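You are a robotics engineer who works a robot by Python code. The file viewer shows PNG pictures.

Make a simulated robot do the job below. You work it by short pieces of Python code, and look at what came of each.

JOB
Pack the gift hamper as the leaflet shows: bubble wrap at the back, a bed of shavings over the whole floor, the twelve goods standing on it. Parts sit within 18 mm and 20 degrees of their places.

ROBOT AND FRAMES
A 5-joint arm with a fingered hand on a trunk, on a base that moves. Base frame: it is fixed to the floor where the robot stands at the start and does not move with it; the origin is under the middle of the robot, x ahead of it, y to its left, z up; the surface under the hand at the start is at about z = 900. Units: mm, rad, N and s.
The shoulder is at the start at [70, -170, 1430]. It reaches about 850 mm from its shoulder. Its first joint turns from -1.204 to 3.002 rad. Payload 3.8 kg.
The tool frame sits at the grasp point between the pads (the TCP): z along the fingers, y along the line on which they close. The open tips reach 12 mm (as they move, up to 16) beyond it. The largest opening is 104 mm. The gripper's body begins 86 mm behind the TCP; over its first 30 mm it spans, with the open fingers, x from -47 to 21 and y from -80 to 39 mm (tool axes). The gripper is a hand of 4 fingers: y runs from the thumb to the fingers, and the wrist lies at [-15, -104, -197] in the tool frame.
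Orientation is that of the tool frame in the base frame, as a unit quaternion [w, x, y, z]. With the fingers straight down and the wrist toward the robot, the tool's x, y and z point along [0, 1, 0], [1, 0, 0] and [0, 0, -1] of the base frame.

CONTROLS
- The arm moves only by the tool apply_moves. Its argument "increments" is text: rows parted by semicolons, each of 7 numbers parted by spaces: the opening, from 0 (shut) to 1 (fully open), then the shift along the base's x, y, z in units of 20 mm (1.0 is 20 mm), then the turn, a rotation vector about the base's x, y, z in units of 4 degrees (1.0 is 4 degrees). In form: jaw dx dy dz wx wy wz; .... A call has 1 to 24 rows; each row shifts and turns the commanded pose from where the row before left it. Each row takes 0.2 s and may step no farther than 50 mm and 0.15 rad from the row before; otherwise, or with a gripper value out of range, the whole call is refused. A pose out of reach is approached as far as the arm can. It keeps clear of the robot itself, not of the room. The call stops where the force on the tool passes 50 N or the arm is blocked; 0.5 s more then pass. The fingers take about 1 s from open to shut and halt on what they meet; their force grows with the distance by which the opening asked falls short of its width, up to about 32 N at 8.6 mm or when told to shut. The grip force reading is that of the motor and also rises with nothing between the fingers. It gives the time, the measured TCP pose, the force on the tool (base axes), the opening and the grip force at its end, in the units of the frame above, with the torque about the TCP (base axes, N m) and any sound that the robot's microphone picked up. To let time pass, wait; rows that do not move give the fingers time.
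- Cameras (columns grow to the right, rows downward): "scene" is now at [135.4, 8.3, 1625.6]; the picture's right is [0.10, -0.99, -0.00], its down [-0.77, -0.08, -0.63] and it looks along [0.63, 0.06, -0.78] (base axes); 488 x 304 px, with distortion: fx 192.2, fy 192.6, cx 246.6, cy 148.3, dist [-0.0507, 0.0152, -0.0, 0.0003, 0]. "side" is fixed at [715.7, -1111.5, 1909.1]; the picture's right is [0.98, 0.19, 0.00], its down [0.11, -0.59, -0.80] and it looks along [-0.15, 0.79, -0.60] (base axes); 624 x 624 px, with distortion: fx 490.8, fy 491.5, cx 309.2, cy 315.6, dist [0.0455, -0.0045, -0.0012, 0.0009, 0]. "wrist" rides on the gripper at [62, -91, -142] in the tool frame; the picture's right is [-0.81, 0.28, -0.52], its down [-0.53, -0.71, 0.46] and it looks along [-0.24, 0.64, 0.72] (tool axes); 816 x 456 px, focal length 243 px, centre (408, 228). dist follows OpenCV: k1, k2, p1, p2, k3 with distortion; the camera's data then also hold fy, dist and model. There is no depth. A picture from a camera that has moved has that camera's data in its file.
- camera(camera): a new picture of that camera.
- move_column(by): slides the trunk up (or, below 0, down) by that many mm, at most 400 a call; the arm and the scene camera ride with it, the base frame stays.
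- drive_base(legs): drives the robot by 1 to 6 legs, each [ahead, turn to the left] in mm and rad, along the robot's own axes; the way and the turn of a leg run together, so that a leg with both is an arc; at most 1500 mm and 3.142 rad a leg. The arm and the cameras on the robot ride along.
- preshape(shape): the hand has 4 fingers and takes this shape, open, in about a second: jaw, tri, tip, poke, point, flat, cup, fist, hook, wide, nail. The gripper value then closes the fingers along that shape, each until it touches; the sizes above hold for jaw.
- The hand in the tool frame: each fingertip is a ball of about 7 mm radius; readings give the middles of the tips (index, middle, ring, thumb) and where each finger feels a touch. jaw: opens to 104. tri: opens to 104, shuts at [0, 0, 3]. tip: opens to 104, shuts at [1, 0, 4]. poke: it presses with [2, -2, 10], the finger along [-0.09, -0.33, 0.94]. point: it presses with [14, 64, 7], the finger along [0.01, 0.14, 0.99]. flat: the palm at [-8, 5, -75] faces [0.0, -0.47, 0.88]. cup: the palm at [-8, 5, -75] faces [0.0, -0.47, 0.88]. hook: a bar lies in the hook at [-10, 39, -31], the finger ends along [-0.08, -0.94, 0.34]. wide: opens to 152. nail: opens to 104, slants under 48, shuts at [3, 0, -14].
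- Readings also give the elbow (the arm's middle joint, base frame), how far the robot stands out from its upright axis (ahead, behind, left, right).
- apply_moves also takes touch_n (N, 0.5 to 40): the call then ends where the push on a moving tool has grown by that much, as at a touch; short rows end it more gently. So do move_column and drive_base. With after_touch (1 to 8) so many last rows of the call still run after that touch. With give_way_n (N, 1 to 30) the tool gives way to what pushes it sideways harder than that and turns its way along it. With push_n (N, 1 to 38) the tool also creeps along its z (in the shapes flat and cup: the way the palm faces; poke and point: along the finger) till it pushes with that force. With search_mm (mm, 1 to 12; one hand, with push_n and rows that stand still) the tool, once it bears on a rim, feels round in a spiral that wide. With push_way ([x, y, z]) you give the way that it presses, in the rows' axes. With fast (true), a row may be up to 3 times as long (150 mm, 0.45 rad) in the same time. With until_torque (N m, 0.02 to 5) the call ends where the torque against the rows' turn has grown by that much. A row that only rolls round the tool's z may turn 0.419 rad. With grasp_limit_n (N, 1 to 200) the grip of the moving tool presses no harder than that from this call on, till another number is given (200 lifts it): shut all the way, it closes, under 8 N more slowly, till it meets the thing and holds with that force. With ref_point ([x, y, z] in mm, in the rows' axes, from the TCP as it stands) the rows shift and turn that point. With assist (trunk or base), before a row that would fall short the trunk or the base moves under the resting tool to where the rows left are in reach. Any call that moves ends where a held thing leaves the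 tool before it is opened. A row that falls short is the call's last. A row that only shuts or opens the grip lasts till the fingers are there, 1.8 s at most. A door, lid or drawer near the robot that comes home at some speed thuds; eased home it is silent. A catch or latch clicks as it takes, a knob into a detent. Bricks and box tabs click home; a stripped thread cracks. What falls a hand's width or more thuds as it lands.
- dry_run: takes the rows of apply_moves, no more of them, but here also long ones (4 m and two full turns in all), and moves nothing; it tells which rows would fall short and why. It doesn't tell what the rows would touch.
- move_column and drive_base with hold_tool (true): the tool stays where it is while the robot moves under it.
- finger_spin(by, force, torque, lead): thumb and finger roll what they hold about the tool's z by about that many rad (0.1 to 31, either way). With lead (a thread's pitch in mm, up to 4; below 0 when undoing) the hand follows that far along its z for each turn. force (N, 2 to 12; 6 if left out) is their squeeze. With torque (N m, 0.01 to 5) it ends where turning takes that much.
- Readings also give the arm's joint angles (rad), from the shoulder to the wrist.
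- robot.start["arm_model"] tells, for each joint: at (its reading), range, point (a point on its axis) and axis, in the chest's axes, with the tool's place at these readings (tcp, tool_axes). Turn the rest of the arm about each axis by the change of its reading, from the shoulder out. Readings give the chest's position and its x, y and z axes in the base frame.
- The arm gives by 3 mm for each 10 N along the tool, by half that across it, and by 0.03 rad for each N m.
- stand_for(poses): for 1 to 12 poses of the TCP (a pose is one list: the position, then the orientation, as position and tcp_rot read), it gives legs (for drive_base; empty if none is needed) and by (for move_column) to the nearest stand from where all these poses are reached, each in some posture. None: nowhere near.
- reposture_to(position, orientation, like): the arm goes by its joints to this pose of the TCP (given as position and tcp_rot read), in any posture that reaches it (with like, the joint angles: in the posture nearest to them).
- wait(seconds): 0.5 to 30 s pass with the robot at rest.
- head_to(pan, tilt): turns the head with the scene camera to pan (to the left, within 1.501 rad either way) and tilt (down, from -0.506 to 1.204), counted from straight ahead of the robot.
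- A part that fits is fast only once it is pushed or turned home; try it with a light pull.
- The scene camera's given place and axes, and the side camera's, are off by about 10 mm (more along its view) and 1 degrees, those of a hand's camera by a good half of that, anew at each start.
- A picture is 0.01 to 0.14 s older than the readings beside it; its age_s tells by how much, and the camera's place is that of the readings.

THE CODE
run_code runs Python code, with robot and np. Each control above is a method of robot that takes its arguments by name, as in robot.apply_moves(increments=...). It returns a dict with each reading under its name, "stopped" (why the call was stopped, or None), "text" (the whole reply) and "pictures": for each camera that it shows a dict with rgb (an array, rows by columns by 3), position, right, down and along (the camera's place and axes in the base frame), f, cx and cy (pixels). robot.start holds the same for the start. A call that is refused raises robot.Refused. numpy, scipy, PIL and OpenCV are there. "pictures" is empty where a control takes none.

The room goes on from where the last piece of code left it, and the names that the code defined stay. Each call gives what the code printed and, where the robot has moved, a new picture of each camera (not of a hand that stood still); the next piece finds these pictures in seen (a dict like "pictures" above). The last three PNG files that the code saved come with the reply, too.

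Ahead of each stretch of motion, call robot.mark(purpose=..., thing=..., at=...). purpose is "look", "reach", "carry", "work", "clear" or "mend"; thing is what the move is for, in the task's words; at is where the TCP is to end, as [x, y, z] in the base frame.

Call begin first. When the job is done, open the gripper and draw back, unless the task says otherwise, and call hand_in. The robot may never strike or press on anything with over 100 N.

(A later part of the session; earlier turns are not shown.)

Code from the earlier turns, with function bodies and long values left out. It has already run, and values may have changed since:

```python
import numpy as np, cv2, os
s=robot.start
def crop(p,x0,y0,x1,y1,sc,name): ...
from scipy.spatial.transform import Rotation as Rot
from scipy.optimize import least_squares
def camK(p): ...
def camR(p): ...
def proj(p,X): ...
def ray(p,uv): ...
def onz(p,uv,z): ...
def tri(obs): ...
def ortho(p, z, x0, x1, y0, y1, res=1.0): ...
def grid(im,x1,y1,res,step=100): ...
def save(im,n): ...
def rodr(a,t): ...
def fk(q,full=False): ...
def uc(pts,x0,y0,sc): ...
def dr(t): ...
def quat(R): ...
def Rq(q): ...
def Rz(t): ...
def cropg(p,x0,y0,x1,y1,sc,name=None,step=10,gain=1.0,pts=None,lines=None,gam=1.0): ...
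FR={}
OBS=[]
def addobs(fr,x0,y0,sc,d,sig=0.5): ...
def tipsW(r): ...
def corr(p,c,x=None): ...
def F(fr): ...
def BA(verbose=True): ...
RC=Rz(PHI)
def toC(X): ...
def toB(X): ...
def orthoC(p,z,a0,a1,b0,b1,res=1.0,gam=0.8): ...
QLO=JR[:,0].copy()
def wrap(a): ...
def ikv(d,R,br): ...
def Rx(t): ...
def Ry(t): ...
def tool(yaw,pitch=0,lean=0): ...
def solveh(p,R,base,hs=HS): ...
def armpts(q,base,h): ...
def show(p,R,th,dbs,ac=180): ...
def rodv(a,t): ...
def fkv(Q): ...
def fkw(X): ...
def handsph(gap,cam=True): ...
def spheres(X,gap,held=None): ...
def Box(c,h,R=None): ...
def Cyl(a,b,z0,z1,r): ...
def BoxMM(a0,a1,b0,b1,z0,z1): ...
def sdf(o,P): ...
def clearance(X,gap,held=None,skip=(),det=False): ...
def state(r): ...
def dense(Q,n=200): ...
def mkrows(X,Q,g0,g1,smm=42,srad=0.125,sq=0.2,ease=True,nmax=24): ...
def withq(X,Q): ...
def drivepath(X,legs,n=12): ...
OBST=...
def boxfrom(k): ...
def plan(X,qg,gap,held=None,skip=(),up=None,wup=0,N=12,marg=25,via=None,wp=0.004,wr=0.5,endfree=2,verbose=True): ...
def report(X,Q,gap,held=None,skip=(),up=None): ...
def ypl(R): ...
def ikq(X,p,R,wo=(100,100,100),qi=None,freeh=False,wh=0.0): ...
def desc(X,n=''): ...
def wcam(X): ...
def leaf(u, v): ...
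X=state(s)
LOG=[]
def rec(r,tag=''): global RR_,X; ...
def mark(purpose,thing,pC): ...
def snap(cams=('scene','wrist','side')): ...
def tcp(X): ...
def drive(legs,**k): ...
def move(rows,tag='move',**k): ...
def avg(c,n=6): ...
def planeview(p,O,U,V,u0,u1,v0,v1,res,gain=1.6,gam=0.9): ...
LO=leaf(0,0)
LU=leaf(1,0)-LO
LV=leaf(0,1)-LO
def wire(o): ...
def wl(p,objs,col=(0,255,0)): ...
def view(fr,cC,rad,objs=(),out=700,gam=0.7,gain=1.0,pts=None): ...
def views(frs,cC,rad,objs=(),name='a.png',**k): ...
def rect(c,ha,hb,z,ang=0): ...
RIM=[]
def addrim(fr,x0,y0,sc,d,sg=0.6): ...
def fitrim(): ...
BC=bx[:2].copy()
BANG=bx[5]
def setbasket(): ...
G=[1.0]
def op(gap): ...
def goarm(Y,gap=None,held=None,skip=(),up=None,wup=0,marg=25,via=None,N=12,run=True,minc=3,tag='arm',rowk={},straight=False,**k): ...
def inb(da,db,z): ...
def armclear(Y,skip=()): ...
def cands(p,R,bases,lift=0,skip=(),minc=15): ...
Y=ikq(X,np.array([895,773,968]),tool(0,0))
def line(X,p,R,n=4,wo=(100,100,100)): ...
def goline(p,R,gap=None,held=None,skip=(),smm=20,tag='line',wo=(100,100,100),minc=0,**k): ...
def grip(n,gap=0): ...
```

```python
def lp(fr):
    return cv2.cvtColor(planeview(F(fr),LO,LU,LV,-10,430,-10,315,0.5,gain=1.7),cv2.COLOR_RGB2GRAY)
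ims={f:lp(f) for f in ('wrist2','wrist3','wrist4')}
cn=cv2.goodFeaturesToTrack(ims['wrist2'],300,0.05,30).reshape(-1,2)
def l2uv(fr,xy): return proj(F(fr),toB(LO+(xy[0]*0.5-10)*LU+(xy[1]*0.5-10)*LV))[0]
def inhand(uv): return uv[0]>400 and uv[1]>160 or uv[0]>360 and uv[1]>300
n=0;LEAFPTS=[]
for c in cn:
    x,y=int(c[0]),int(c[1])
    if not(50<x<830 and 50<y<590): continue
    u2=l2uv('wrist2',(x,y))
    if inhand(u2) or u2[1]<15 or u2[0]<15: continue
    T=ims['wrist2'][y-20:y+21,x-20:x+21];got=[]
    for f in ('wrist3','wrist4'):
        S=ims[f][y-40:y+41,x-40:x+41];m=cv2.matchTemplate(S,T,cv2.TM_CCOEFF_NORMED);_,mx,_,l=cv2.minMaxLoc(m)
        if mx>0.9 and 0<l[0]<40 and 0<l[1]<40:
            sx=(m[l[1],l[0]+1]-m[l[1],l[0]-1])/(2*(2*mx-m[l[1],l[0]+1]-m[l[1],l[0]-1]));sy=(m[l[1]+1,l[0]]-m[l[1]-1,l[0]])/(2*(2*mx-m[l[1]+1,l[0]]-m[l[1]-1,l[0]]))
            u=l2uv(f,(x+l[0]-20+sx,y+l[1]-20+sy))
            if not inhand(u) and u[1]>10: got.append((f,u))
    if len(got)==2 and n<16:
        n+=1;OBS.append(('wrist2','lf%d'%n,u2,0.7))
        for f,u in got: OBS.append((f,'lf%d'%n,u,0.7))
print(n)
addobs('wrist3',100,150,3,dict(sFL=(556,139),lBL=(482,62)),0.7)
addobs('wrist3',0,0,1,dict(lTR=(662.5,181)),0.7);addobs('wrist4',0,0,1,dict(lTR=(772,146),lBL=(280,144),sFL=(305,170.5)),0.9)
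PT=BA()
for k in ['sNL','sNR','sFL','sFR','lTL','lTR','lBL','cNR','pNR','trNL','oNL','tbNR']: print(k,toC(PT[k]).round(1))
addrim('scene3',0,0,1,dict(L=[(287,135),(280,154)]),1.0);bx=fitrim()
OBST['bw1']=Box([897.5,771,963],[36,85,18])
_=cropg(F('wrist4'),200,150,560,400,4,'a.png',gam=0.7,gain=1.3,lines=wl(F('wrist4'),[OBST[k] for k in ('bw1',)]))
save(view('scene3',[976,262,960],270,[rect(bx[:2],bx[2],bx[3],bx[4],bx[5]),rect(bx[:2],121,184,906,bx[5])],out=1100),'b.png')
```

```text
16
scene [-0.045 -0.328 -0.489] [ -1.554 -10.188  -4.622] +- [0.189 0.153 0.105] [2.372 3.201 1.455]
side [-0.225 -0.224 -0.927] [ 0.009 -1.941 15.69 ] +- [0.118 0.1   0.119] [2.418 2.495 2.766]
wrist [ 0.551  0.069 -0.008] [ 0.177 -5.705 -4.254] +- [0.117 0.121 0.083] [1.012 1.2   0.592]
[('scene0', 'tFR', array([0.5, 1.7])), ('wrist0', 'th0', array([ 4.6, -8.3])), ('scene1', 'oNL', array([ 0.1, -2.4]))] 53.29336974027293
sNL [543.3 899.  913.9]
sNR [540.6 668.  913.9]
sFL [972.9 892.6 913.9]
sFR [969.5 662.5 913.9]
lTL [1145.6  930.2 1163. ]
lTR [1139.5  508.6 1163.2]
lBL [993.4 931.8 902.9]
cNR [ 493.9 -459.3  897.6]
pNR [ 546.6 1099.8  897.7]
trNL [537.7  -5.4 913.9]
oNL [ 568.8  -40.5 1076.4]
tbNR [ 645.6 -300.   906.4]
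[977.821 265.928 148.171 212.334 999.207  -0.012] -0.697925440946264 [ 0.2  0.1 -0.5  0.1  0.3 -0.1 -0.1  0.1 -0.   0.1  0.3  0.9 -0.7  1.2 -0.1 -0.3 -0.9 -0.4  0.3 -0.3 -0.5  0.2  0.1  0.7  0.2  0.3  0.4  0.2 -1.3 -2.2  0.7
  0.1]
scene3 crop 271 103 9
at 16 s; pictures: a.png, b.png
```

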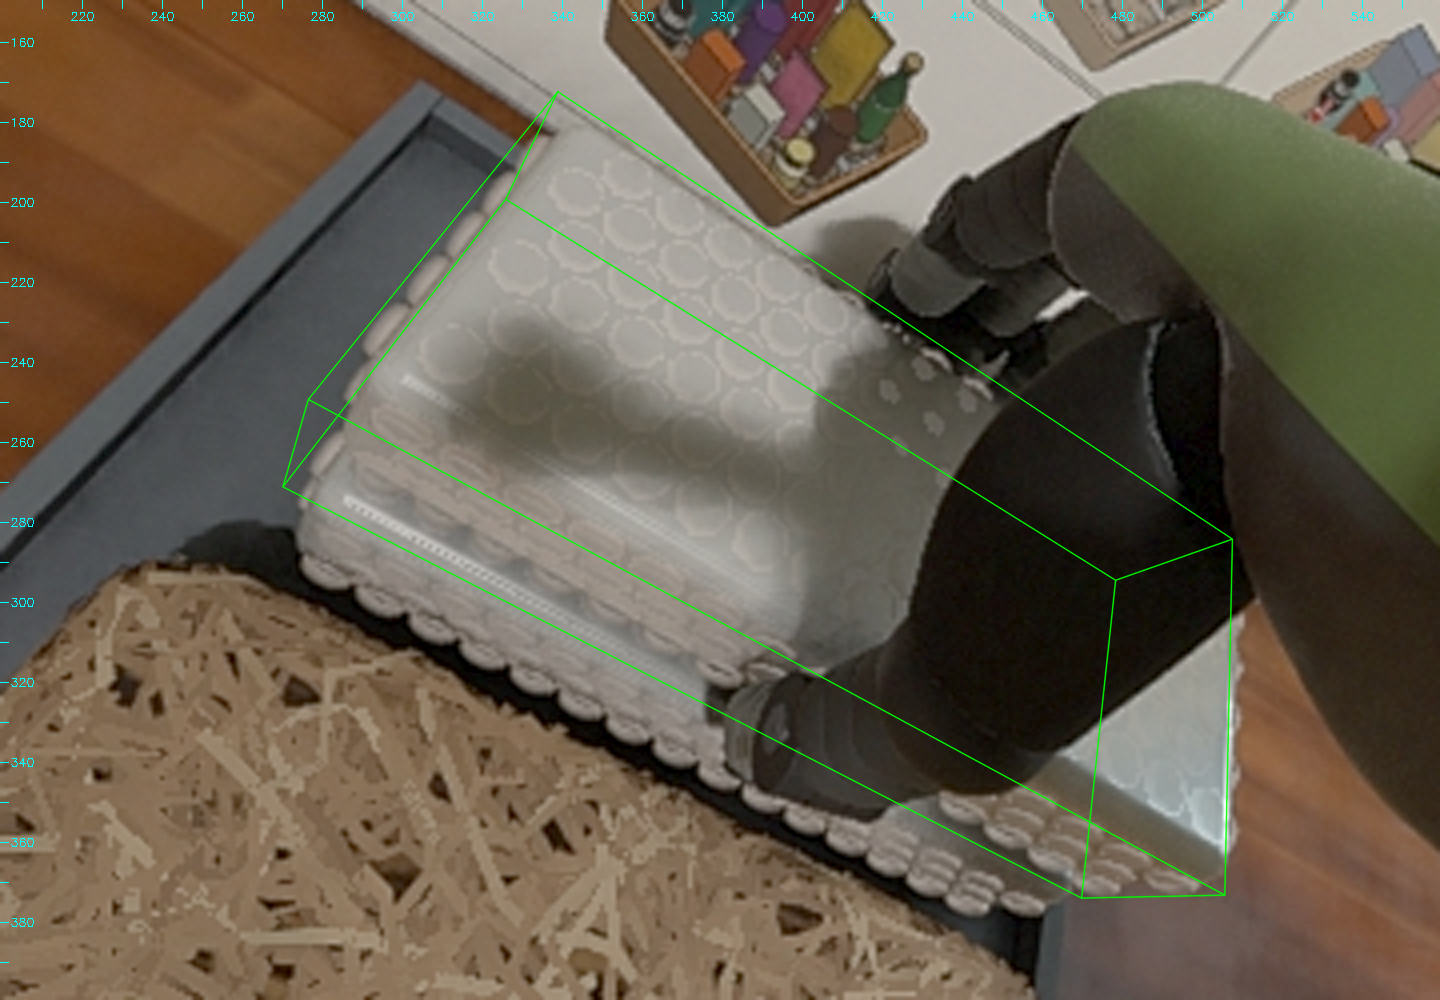

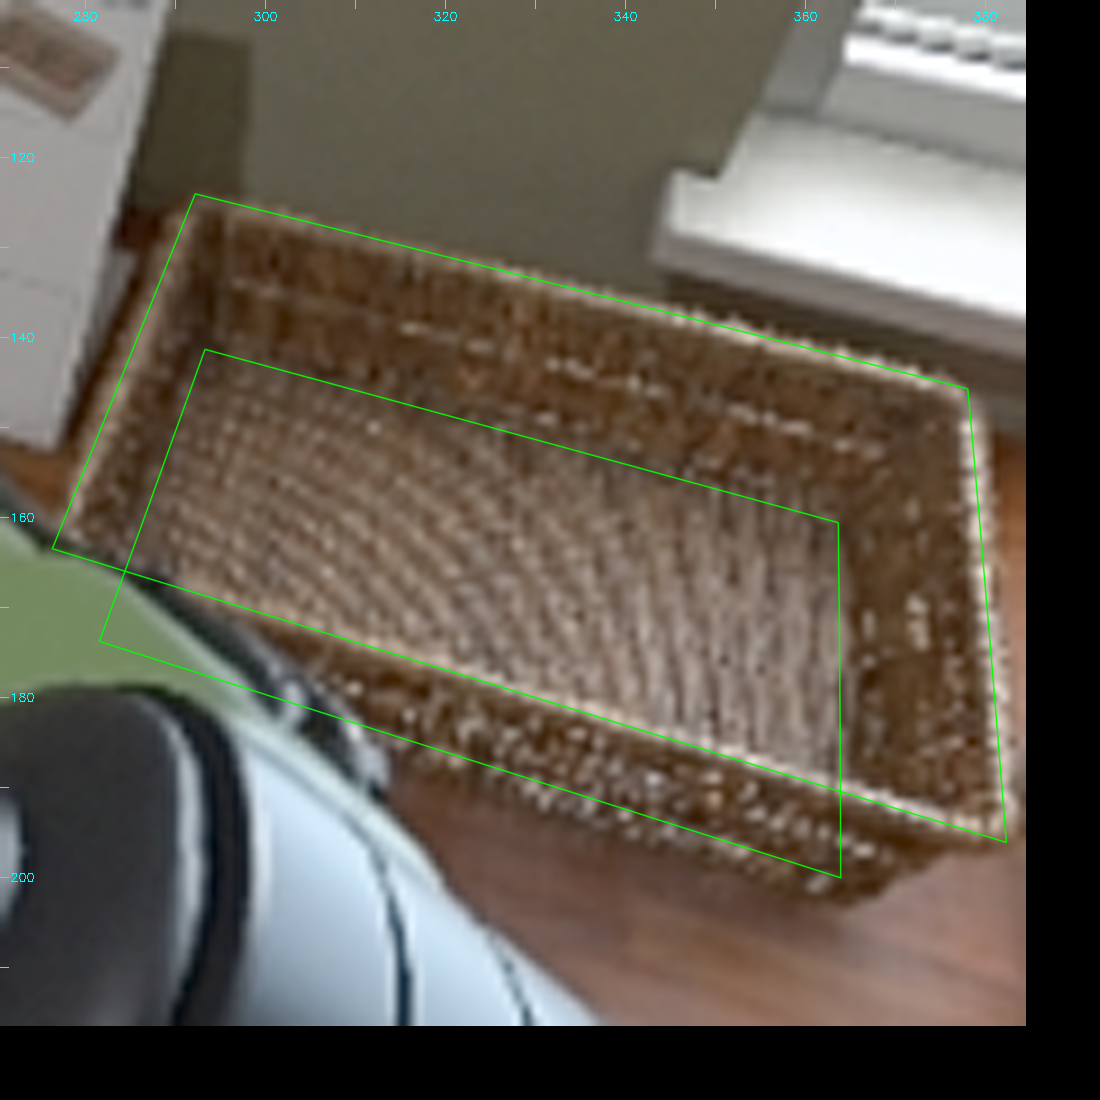

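```python
BC=bx[:2].copy();BANG=bx[5];setbasket()
HELD={}
def take(k,o=None):
    o=OBST.pop(k) if o is None else o;OBST.pop(k,None)
    p,R,_=fkw(X);p=p[0];R=R[0];h=o['h']
    if o['k']=='c':
        r=h[0];n=int(np.ceil((2*h[2]-2*r)/r))+1;S=np.array([[0,0,z] for z in np.linspace(-h[2]+r*0.7,h[2]-r,max(n,2))])
    else:
        r=min(h.min(),20);S=np.array(np.meshgrid(*[np.linspace(-(v-r),v-r,1 if v-r<1 else int(np.ceil((v-r)/r*1.2))+1) for v in h])).reshape(3,-1).T
    HELD.clear();HELD.update(name=k,k=o['k'],h=h,c=R.T@(o['c']-p),R=R.T@o['R'],up=R.T@np.array([0,0,1.]))
    HELD['S']=np.c_[S@HELD['R'].T+HELD['c'],np.full(len(S),r)]
    print('held',k,HELD['c'].round(1),len(S))
def heldobj(X):
    p,R,_=fkw(X);return dict(k=HELD['k'],h=HELD['h'],c=p[0]+R[0]@HELD['c'],R=R[0]@HELD['R'])
def toolfor(c,Ro):
    R=Ro@HELD['R'].T;return np.array(c)-R@HELD['c'],R
take('bw1',Box([897.5,770,960.5],[36,85,18],Rz(0.005)))
p,R=toolfor(inb(74,-87,905+18),Rz(BANG));print(p,ypl(R))
Yp=ikq(X,p,R,qi=[1.82,1.91,0.42,-1.3,-0.39],freeh=True,wo=(300,300,300));desc(Yp);print(clearance(Yp,70,HELD['S'],det=True))
Yh=Yp.copy();Yh[3]=X[3];desc(Yh)
v=ikq(X,tcp(X)+[0,-10,50],tool(0,0))
Q=goarm(Yh,held=HELD['S'],up=HELD['up'],wup=1.0,via=[v[4:]],run=False,marg=35)
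for x in withq(X,Q): desc(x)
```

```text
held bw1 [-2.3  1.4  6. ] 18
[1049.352  180.32   929.   ] [-0.608  0.056  0.654]
 base [201. 309.] 91.4 h 1189.0 q [ 1.89  1.97  0.05 -0.93 -0.47] tcp [1049.4  180.3  929. ] ypl [-0.  -1.1  1.4] elbow [ 684.  255. 1176.]
[('basket#F', (2, 0, 'hand6')), ('counter', (5, 0, 'held')), ('basket#R', (15, 0, 'held')), ('basket#f', (28, 0, 'hand13')), ('basket#r', (71, 0, 'held'))]
 base [201. 309.] 91.4 h 1431.0 q [ 1.89  1.97  0.05 -0.93 -0.47] tcp [1049.4  180.3 1170.6] ypl [-0.  -1.1  1.4] elbow [ 684.  255. 1417.]
 path len 779.0 straight 645.0 z 966.0 1247.0 tilt 2.5 [('bw2', (-2, 0, 'held')), ('sC', (10, 0, 'hand15')), ('leaflet', (35, 24, 'hand0')), ('counter', (44, 0, 'held')), ('wall', (87, 41, 'hand2'))]
 rows 21 would fall short: row 17 (row 17: joint 3 at its end (1 is at the shoulder); short by 20.0 mm and 0.0 rad; another posture of the arm reaches the last pose; with assist the robot looks for a place from which the rows are in reach)
 base [201. 309.] 91.4 h 1431.0 q [ 0.7   0.78  0.37 -0.91  1.12] tcp [896.1 772.3 966.5] ypl [0.4 0.1 0.7] elbow [ 603.  567. 1265.]
 base [201. 309.] 91.4 h 1431.0 q [ 0.81  0.87  0.28 -0.94  1.03] tcp [ 940.3  744.  1015. ] ypl [-2.4  0.3 -1.2] elbow [ 624.  568. 1301.]
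 base [201. 309.] 91.4 h 1431.0 q [ 0.92  0.97  0.2  -0.96  0.92] tcp [ 978.9  711.  1064. ] ypl [-4.8  0.2 -1.8] elbow [ 644.  561. 1337.]
 base [201. 309.] 91.4 h 1431.0 q [ 1.02  1.07  0.14 -0.97  0.81] tcp [1011.9  672.8 1110.9] ypl [-6.3 -0.2 -1.8] elbow [ 662.  546. 1371.]
 base [201. 309.] 91.4 h 1431.0 q [ 1.13  1.17  0.1  -0.98  0.68] tcp [1039.2  629.3 1153.5] ypl [-6.9 -0.7 -1.3] elbow [ 677.  524. 1401.]
 base [201. 309.] 91.4 h 1431.0 q [ 1.23  1.27  0.07 -0.99  0.55] tcp [1060.9  580.7 1189.9] ypl [-6.7 -1.2 -0.7] elbow [ 690.  496. 1426.]
 base [201. 309.] 91.4 h 1431.0 q [ 1.33  1.37  0.06 -1.    0.4 ] tcp [1077.2  527.7 1218.5] ypl [-5.7 -1.4 -0.2] elbow [ 699.  464. 1444.]
 base [201. 309.] 91.4 h 1431.0 q [ 1.43  1.47  0.05 -1.01  0.25] tcp [1087.7  471.4 1237.9] ypl [-4.4 -1.5  0.4] elbow [ 705.  429. 1456.]
 base [201. 309.] 91.4 h 1431.0 q [ 1.53  1.57  0.05 -1.01  0.1 ] tcp [1092.1  412.9 1246.8] ypl [-2.9 -1.6  0.9] elbow [ 708.  393. 1461.]
 base [201. 309.] 91.4 h 1431.0 q [ 1.63  1.67  0.05 -1.   -0.05] tcp [1090.3  353.5 1243.4] ypl [-1.6 -1.6  1.5] elbow [ 707.  356. 1459.]
 base [201. 309.] 91.4 h 1431.0 q [ 1.72  1.77  0.05 -0.99 -0.2 ] tcp [1082.4  294.4 1228.2] ypl [-0.7 -1.6  2. ] elbow [ 703.  320. 1450.]
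 base [201. 309.] 91.4 h 1431.0 q [ 1.81  1.87  0.05 -0.97 -0.34] tcp [1068.6  236.5 1202.9] ypl [-0.2 -1.4  2.1] elbow [ 695.  286. 1436.]
 base [201. 309.] 91.4 h 1431.0 q [ 1.89  1.97  0.05 -0.93 -0.47] tcp [1049.4  180.3 1170.6] ypl [-0.  -1.1  1.4] elbow [ 684.  255. 1417.]
at 16 s; pictures: scene, wrist, side
```

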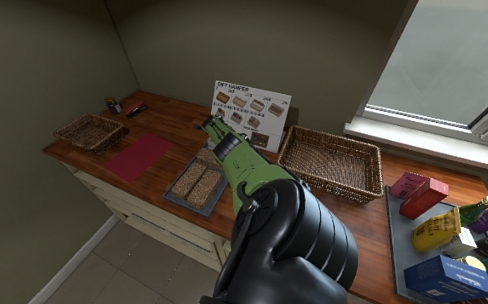

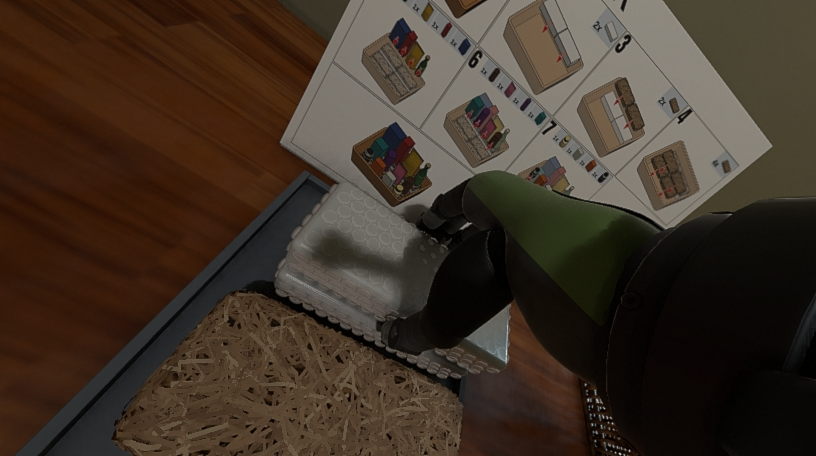

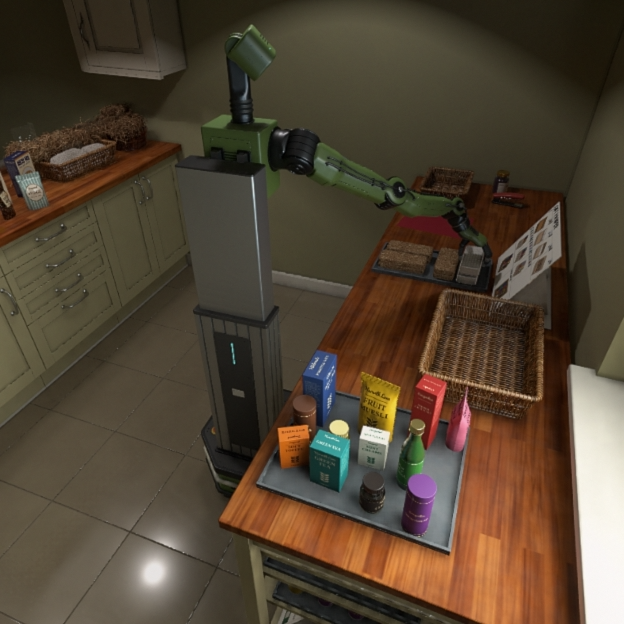

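```python
QLO[2]=0.29
def goarm(Y,gap=None,held=None,skip=(),up=None,wup=0,marg=25,via=None,N=12,run=True,minc=3,tag='arm',rowk={},pre=None,post=None,skipend=(),cgap=None,**k):
    g1=G[0] if gap is None else op(gap)
    cg=cgap or (max(RR_['finger_gap'],104*g1) if held is None else RR_['finger_gap'])
    pre=[X[4:]]+([] if pre is None else list(pre));post=([] if post is None else list(post))+[Y[4:]]
    Q=plan(np.r_[X[:4],pre[-1]],post[0],cg,held,skip,up,wup,N=N,marg=marg,via=via,verbose=False)
    c=clearance(withq(X,dense(Q,60)),cg,held,skip)[0].min()
    Q=np.vstack(pre[:-1]+[Q]+post[1:]);report(X,Q,cg,held,tuple(skip)+tuple(skipend),up)
    rows,Qs=mkrows(X,Q,G[0],g1,**rowk)
    t=robot.dry_run(increments='; '.join(rows[:24]))['text'].split('\n')[0];print(' rows',len(rows),t,'mid clearance',c.round(1))
    if not run: return Q
    if c<minc or 'every row' not in t: raise Exception('not run: clearance %.1f'%c)
    r=move(rows,tag,**k);G[0]=g1;return r
def best_h(X,p,R,hi=True):
    so=solveh(p,R,X[:3]);so.sort(key=lambda t:t[0]);h,q=so[-1] if hi else so[0];return np.r_[X[:3],h,q]
Yp=best_h(X,p,R);desc(Yp)
Yp[3]+=30;Yp=ikq(Yp,p,R,wo=(300,300,300));desc(Yp);print(clearance(Yp,70,HELD['S'],det=True))
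Yh=Yp.copy();Yh[3]=X[3];desc(Yh)
pre=line(X,tcp(X)+[0,-4,44],tool(0,0),n=2)[1:]
mark('carry','bubble wrap',p)
goarm(Yh,held=HELD['S'],up=HELD['up'],wup=1.0,pre=pre,marg=35,skipend=('bw2',))
snap()
```

```text
base [201. 309.] 91.4 h 1055.0 q [ 1.83  1.92  0.46 -1.33 -0.4 ] tcp [1049.4  180.4  929.1] ypl [-0.6  0.1  0.7] elbow [ 691.  271. 1054.]
 base [201. 309.] 91.4 h 1085.0 q [ 1.85  1.93  0.38 -1.27 -0.41] tcp [1049.5  180.3  929. ] ypl [-0.1 -1.2  1.3] elbow [ 689.  268. 1081.]
[('basket#F', (2, 0, 'hand6')), ('counter', (5, 0, 'held')), ('basket#R', (15, 0, 'held')), ('basket#f', (28, 0, 'hand13')), ('basket#n', (50, 0, 'arm'))]
 base [201. 309.] 91.4 h 1431.0 q [ 1.85  1.93  0.38 -1.27 -0.41] tcp [1049.5  180.3 1274.9] ypl [-0.1 -1.2  1.3] elbow [ 689.  268. 1427.]
 path len 828.0 straight 685.0 z 966.0 1320.0 tilt 4.7 [('sC', (10, 0, 'hand15')), ('counter', (44, 0, 'held')), ('leaflet', (63, 24, 'held')), ('wall', (93, 42, 'hand2')), ('sA', (112, 0, 'hand16'))]
 rows 22 every row is in reach mid clearance 37.7
arm t 20.4 stop None tcpC [1050.9  181.6 1271.9] ypl [-0.4 -1.5  0.8] F [0.4 0.3 0. ] gap 69.5 gf 8.2 base [201.4 309.1] 91.44 h 1428.7 q [ 1.83  1.93  0.36 -1.26 -0.4 ] ['touch: [[6.4, 37.6, 5.7], [-11.6, 37.8, 3.3], [-26.7, 36.6, -0.1], [-0.5, -33.8, 2.5]]', "joints allow a turn about the tool's z of: [0.0, 0.0]"]
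frames ['scene5', 'wrist5', 'side5']
at 20 s; pictures: scene, wrist, side
```

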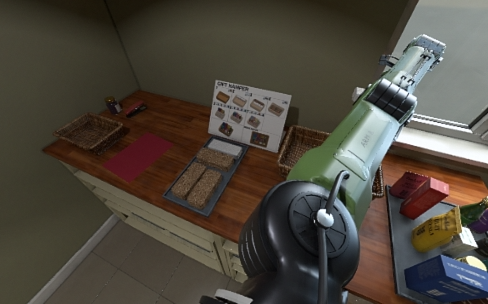

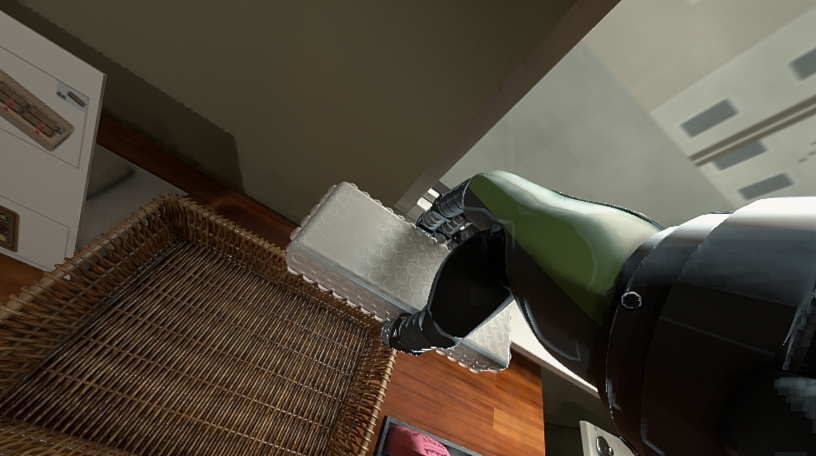

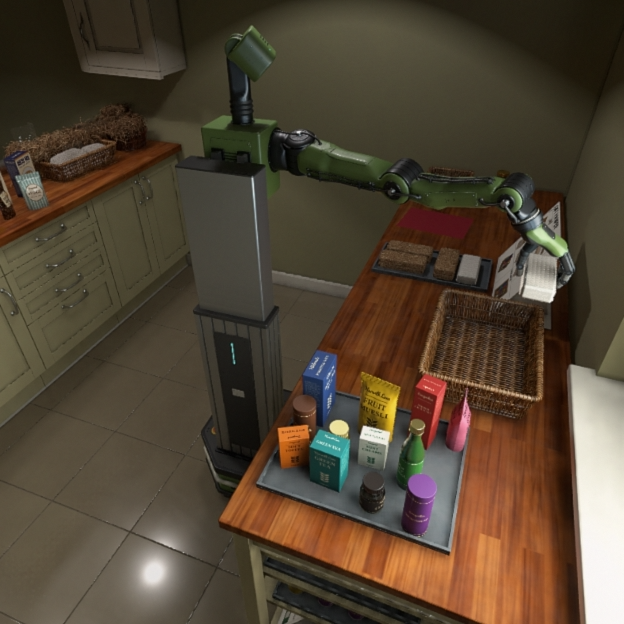

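```python
ob=[rect(BC,148.2,212.3,999.2,BANG),rect(BC,121,184,905,BANG)]
_=cropg(F('wrist5'),0,170,440,456,3,'a.png',gam=0.65,gain=1.2,lines=wl(F('wrist5'),ob)+wl(F('wrist5'),[heldobj(X)],(255,0,0)))
o=heldobj(X);print(o['c'],Rz(-BANG)[:2,:2]@(o['c'][:2]-BC),np.degrees(Rot.from_matrix(o['R']).as_rotvec()))
```

```text
[1052.108  179.366 1265.855] [ 75.336 -85.651] [ 0.254  1.516 -0.591]
at 20 s; pictures: a.png
```

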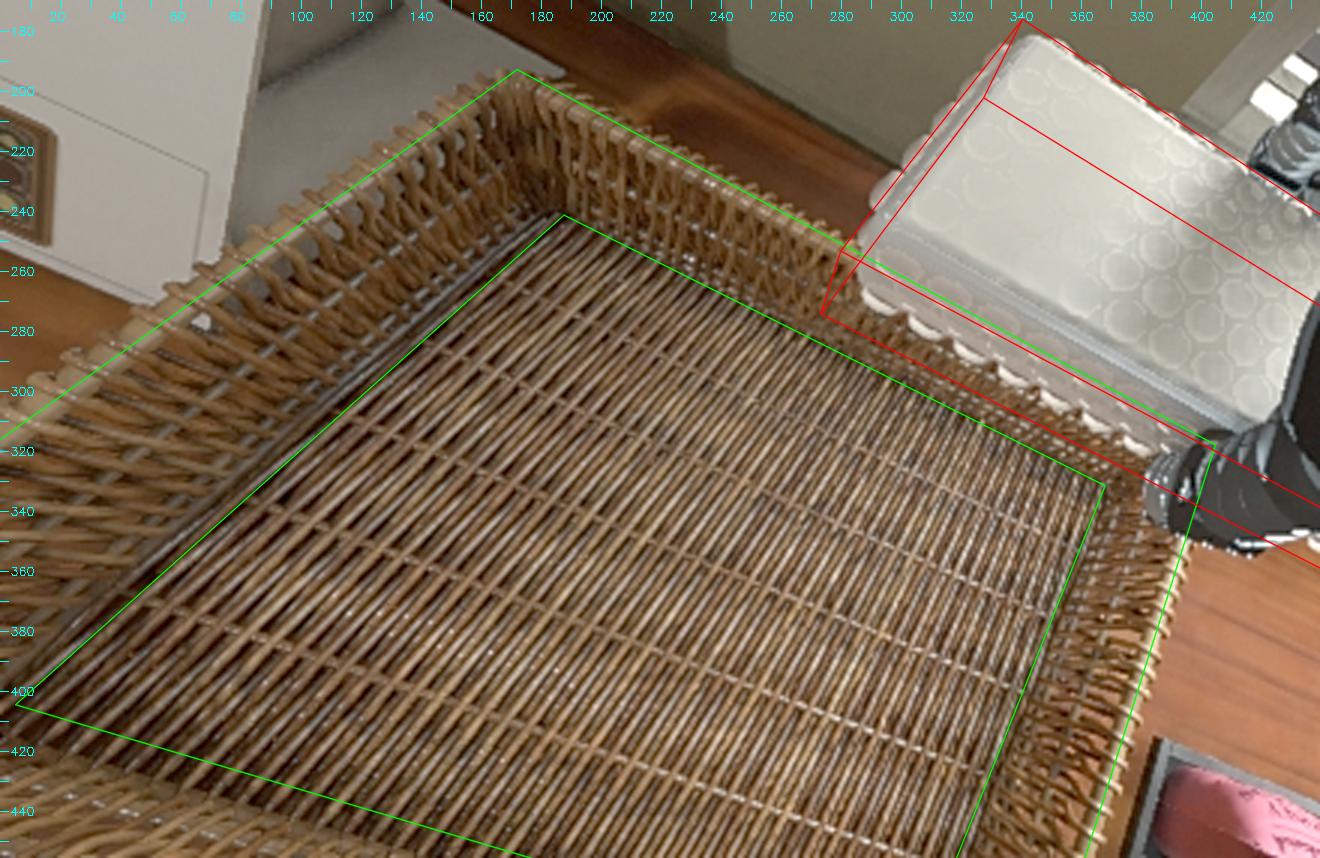

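```python
def col(by,**k): return rec(robot.move_column(by=float(by),**k),'col')
col(948-tcp(X)[2])
col(-23,touch_n=2.5)
snap()
```

```text
col t 24.6 stop None tcpC [1049.6  181.6  950.1] ypl [-0.4 -1.1  1. ] F [-1.4 -0.1  1.2] gap 67.9 gf 7.8 base [199.  308.5] 91.44 h 1108.3 q [ 1.84  1.93  0.36 -1.25 -0.41] ['touch: [[5.2, 37.9, 3.6], [-10.9, 38.1, 4.3], [-27.1, 37.0, 0.2], [-0.7, -34.0, 3.1]]']
col t 26.5 stop the force on the tool changed by as much as was asked; the commanded pose is now the measured one tcpC [1052.7  181.1  931.6] ypl [-0.2 -1.   1.1] F [-1.  -0.3 -0.5] gap 68.0 gf 7.9 base [202.2 308.3] 91.44 h 1088.4 q [ 1.84  1.93  0.36 -1.26 -0.4 ] ['touch: [[5.3, 37.6, 3.6], [-10.3, 37.9, 4.3], [-27.3, 36.7, 0.2], [-1.3, -34.0, 3.1]]', 'stopped: the force on the tool changed by as much as was asked; the commanded pose is now the measured one']
frames ['scene6', 'wrist6', 'side6']
at 27 s; pictures: scene, wrist, side
```

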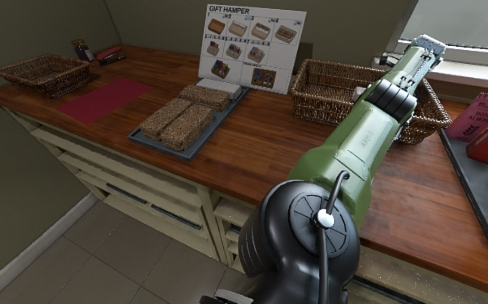

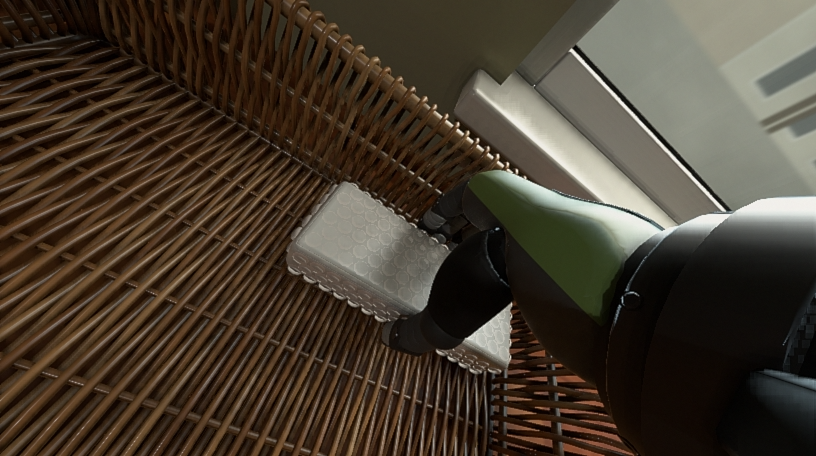

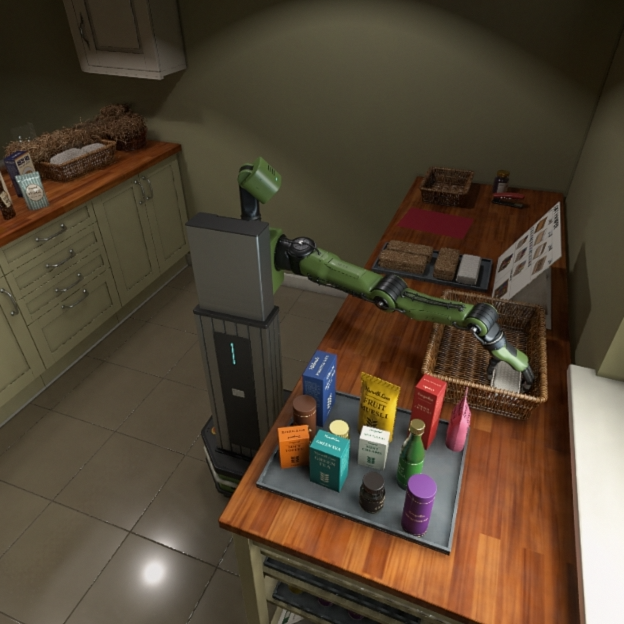

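```python
ob=[rect(BC,148.2,212.3,999.2,BANG),rect(BC,121,184,905,BANG)]
views(['side4','side6'],[976,262,960],270,ob,out=760)
_=cropg(F('wrist6'),0,0,600,456,2,'b.png',gam=0.65,gain=1.2,lines=wl(F('wrist6'),ob)+wl(F('wrist6'),[heldobj(X)],(255,0,0)))
```

```text
side4 crop 390 256 4
side6 crop 390 256 4
at 27 s; pictures: a.png, b.png
```

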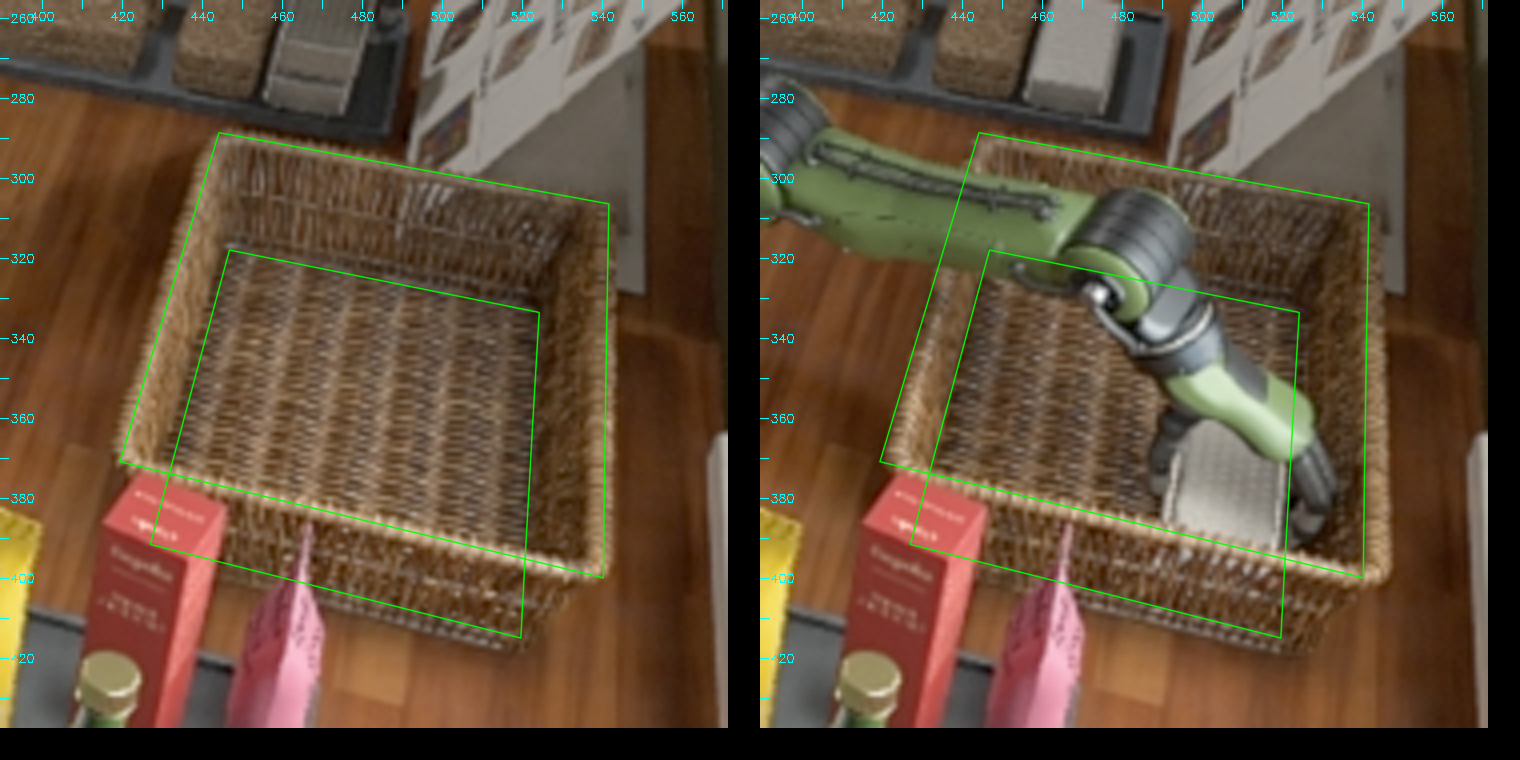

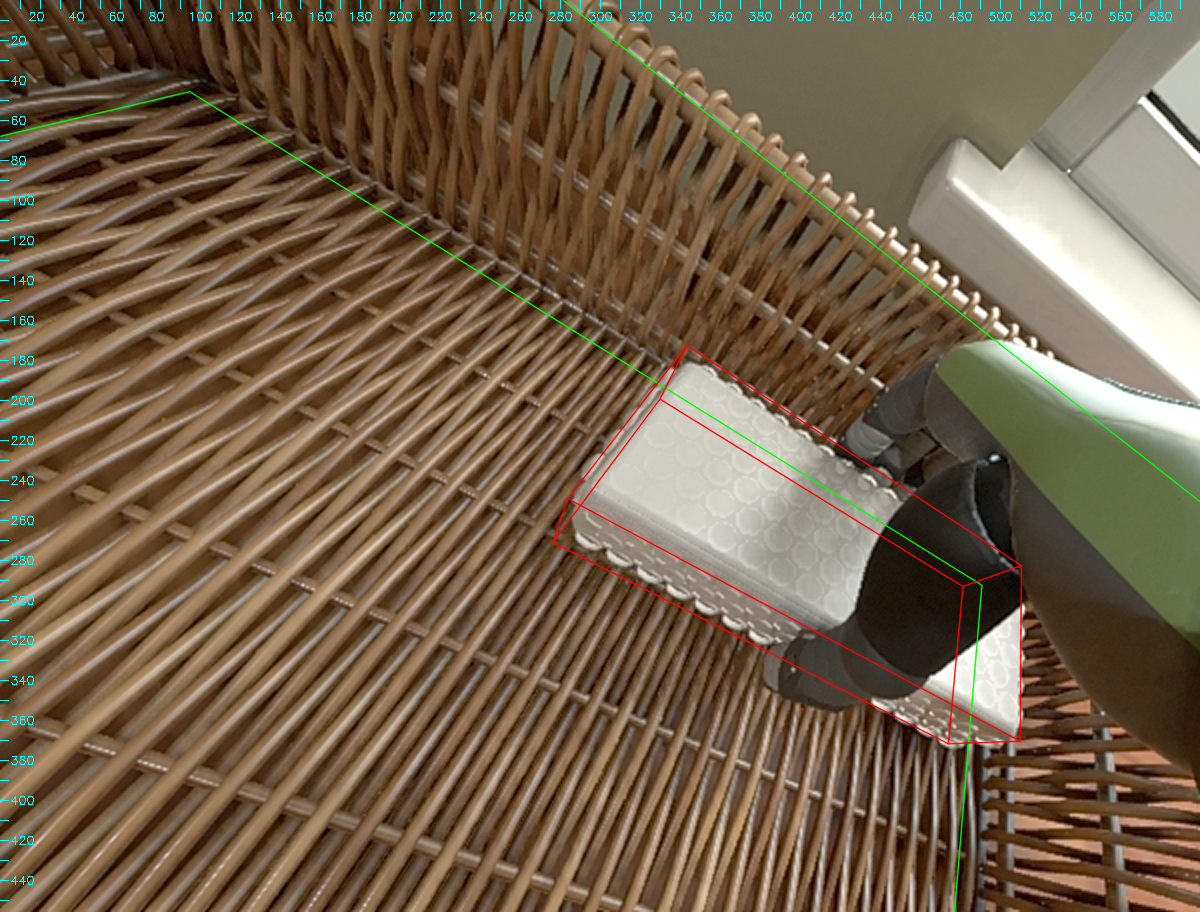

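```python
def sphl(p,X,gap,col=(0,255,0)):
    pp,R,_=fkw(X);H=handsph(gap,False);t=np.linspace(0,6.3,20);L=[]
    for h in H:
        c=toB(pp[0]+R[0]@h[:3]);v=c-p['position'];v/=np.linalg.norm(v);e1=np.cross(v,p['down']);e1/=np.linalg.norm(e1);e2=np.cross(v,e1)
        L.append((proj(p,c+h[3]*(np.cos(t)[:,None]*e1+np.sin(t)[:,None]*e2)),col))
    return L
FR['side6']=('side',avg('side',5))
p=F('side6');a=cropg(p,475,335,550,410,10,gam=0.7);b=cropg(p,475,335,550,410,10,gam=0.7,lines=sphl(p,X,68));save(np.hstack([a,b]),'a.png')
p=F('side5');a=cropg(p,510,225,585,310,10,gam=0.6);b=cropg(p,510,225,585,310,10,gam=0.6,lines=sphl(p,state(LOG[-3][1]),69.5));save(np.hstack([a,b]),'b.png')
p=F('side6');_=cropg(p,410,280,560,425,8,'c.png',gam=0.7)
```

```text
at 27 s; pictures: a.png, b.png, c.png
```

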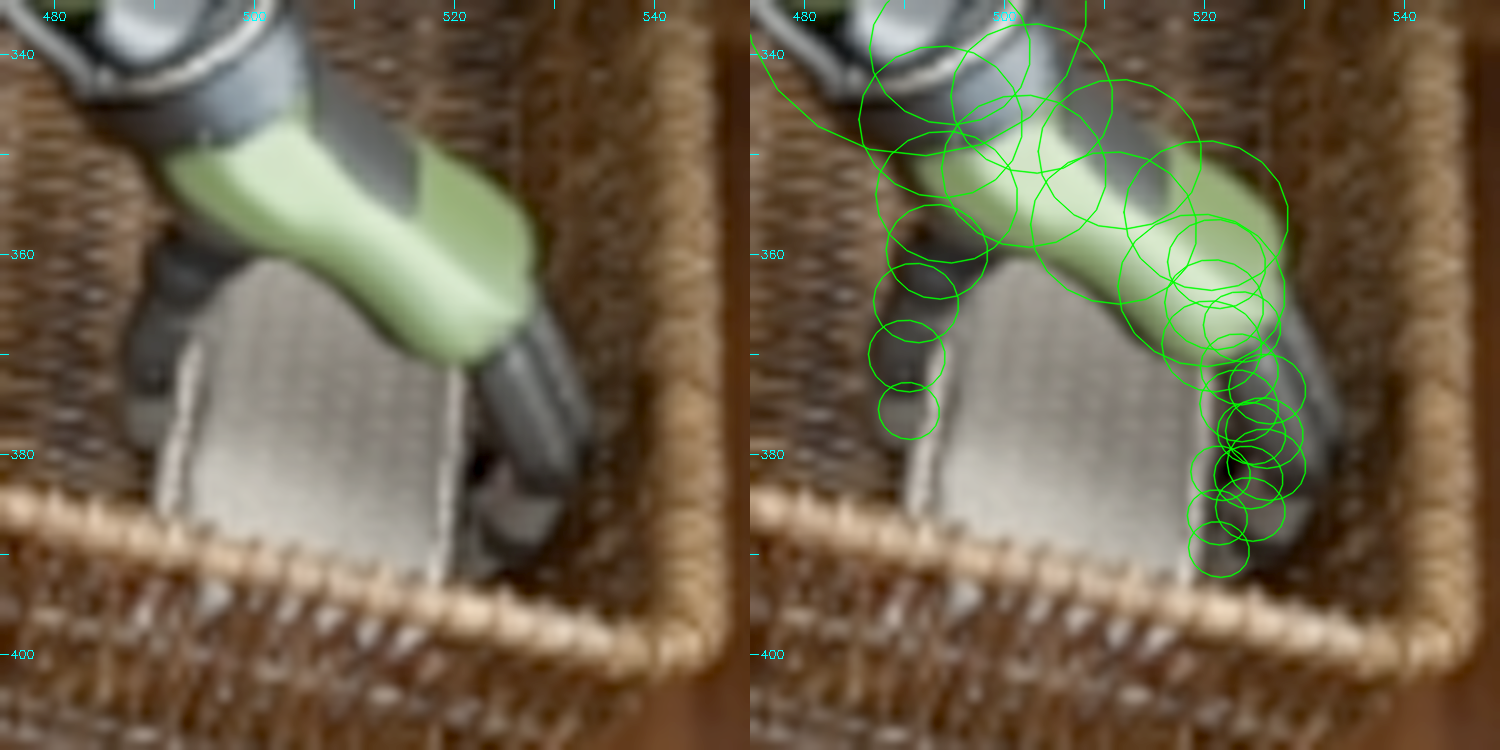

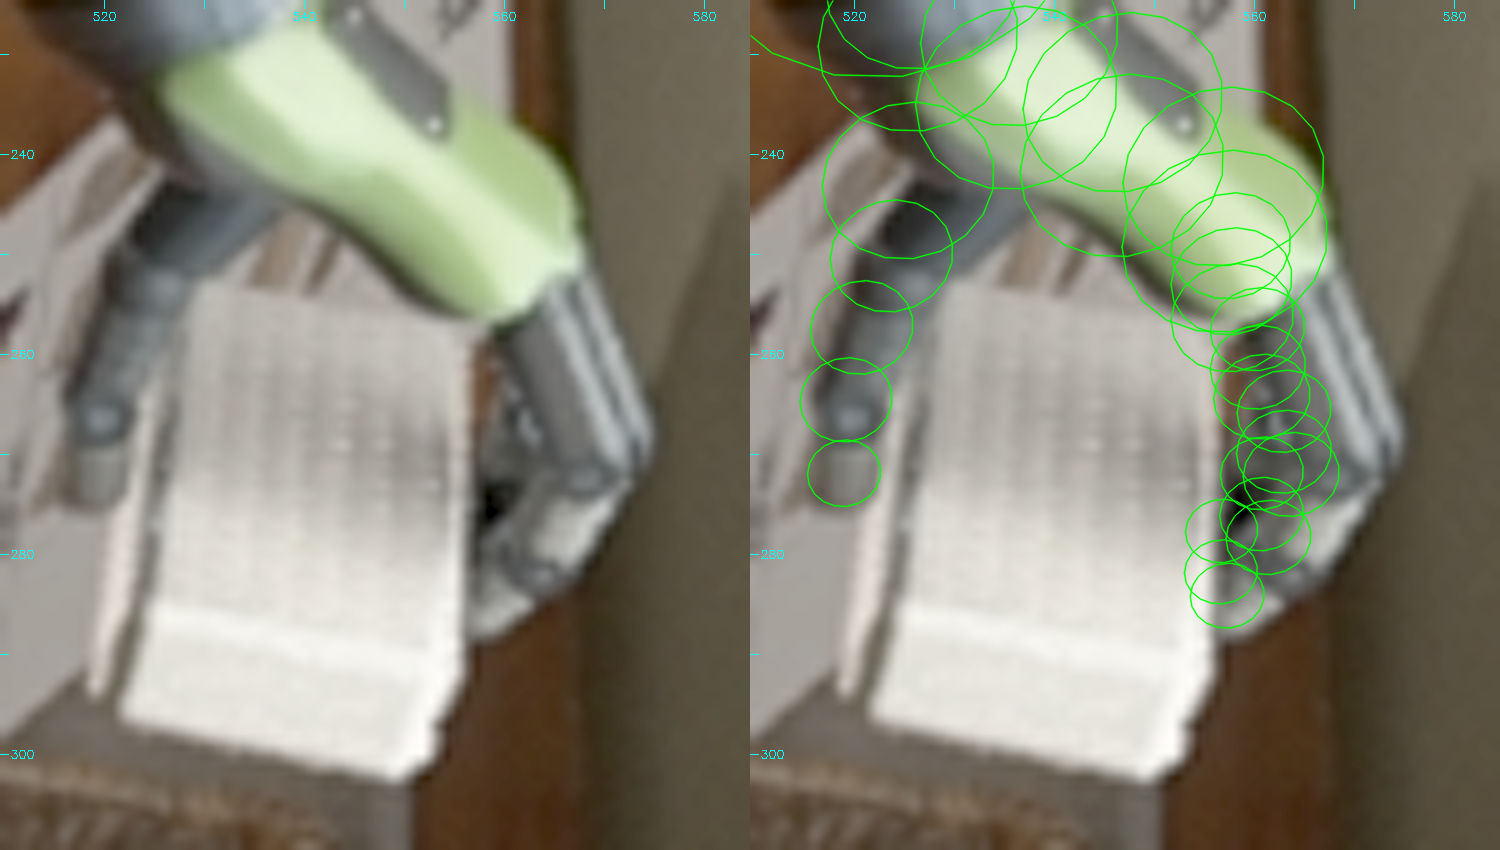

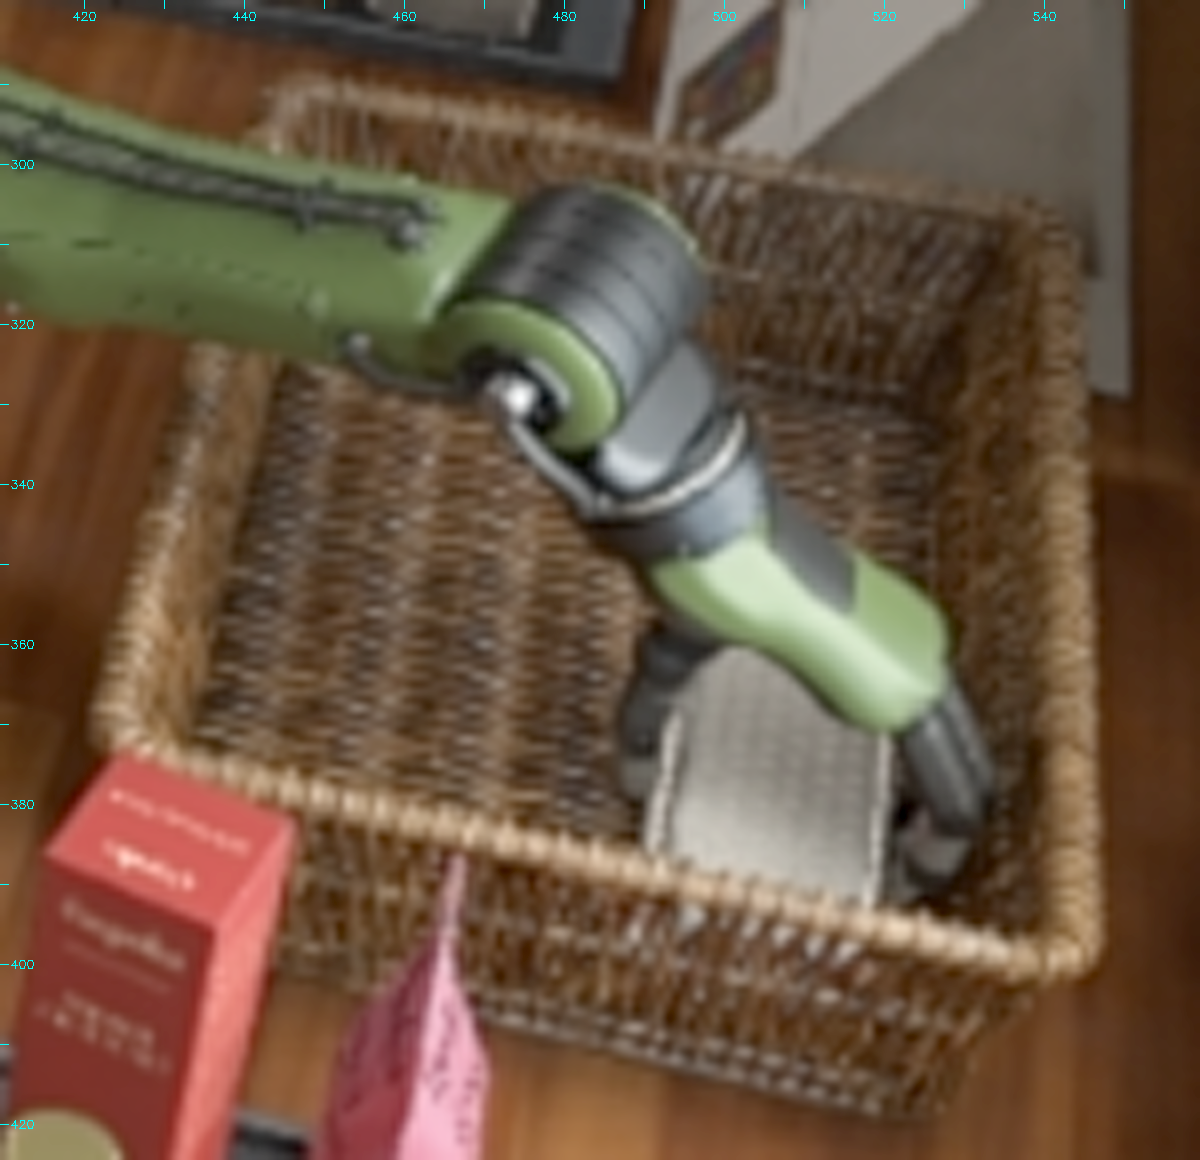

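```python
def ontool(fr,Xs,uv,x):
    p=F(fr);pp,R,_=fkw(Xs);o=toB(pp[0]);R=RC@R[0];v=ray(p,uv)@R;c=R.T@(p['position']-o);t=(x-c[0])/v[:,0];return c+v*t[:,None]
X5=state(LOG[-3][1])
print(ontool('side5',X5,uc([(535,310),(590,478),(535,578),(490,600),(632,485),(575,580)],510,225,10),-27).round(1))
print(ontool('side5',X5,uc([(655,440)],510,225,10),6).round(1),ontool('side5',X5,uc([(655,440)],510,225,10),-11).round(1))
print(ontool('side5',X5,uc([(155,285),(100,417),(95,475),(65,410),(110,260)],510,225,10),0).round(1))
print(ontool('side0',state(s),uc([(618,372),(705,508),(728,582),(725,606)],250,340,8),-28).round(1))
print(ontool('side0',state(s),uc([(752,458),(762,550),(787,460)],250,340,8),-11).round(1))
BD=bx[2:5].copy()
def fitpose(rim):
    def res(x):
        r=[]
        for fr,k,uv,sg in rim:
            p=F(fr);Rr=rect(x[:2],BD[0],BD[1],BD[2],x[2]);i={'R':0,'F':1,'L':2,'N':3}[k]
            A,B=toB(Rr[i]),toB(Rr[i+1]);v=ray(p,uv)[0];n=np.cross(A-p['position'],B-p['position']);n/=np.linalg.norm(n)
            r.append(n@v*p['f']/sg)
        return np.array(r)
    so=least_squares(res,[*BC,BANG],x_scale=[1,1,.01],loss='soft_l1');print(so.x[:2],np.degrees(so.x[2]),so.fun.round(1));return so.x
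RIM0=list(RIM);RIM.clear()
addrim('side6',410,280,8,dict(L=[(400,103),(950,197)],R=[(350,800),(980,955)],N=[(200,400),(115,690)],F=[(1067,300),(1078,900)]))
addrim('wrist6',0,0,2,dict(F=[(580,12),(800,170),(1000,327)]),2.5)
x=fitpose(RIM)
```

```text
[[-27.   31.9 -73.4]
 [-27.   55.  -34.5]
 [-27.   52.   -6.7]
 [-27.   44.9   1.2]
 [-27.   63.5 -34.6]
 [-27.   60.   -8. ]]
[[  6.   71.1 -28.8]] [[-11.   67.6 -38.1]]
[[  0.  -41.7 -49.5]
 [  0.  -44.2 -12.7]
 [  0.  -41.3   3. ]
 [  0.  -52.1 -12.9]
 [  0.  -52.7 -54. ]]
[[-28.   30.4 -77.1]
 [-28.   52.5 -34.3]
 [-28.   58.9  -9. ]
 [-28.   58.3  -0.2]]
[[-11.   62.  -36. ]
 [-11.   65.6  -3.7]
 [-11.   70.8 -36.8]]
[984.151 262.792] -0.08184090670893662 [-0.4  0.3 -0.8  0.7 -0.4  0.6 -0.4  0.4 -1.   0.6  0.7]
at 27 s; pictures: none, as the robot has not moved
```

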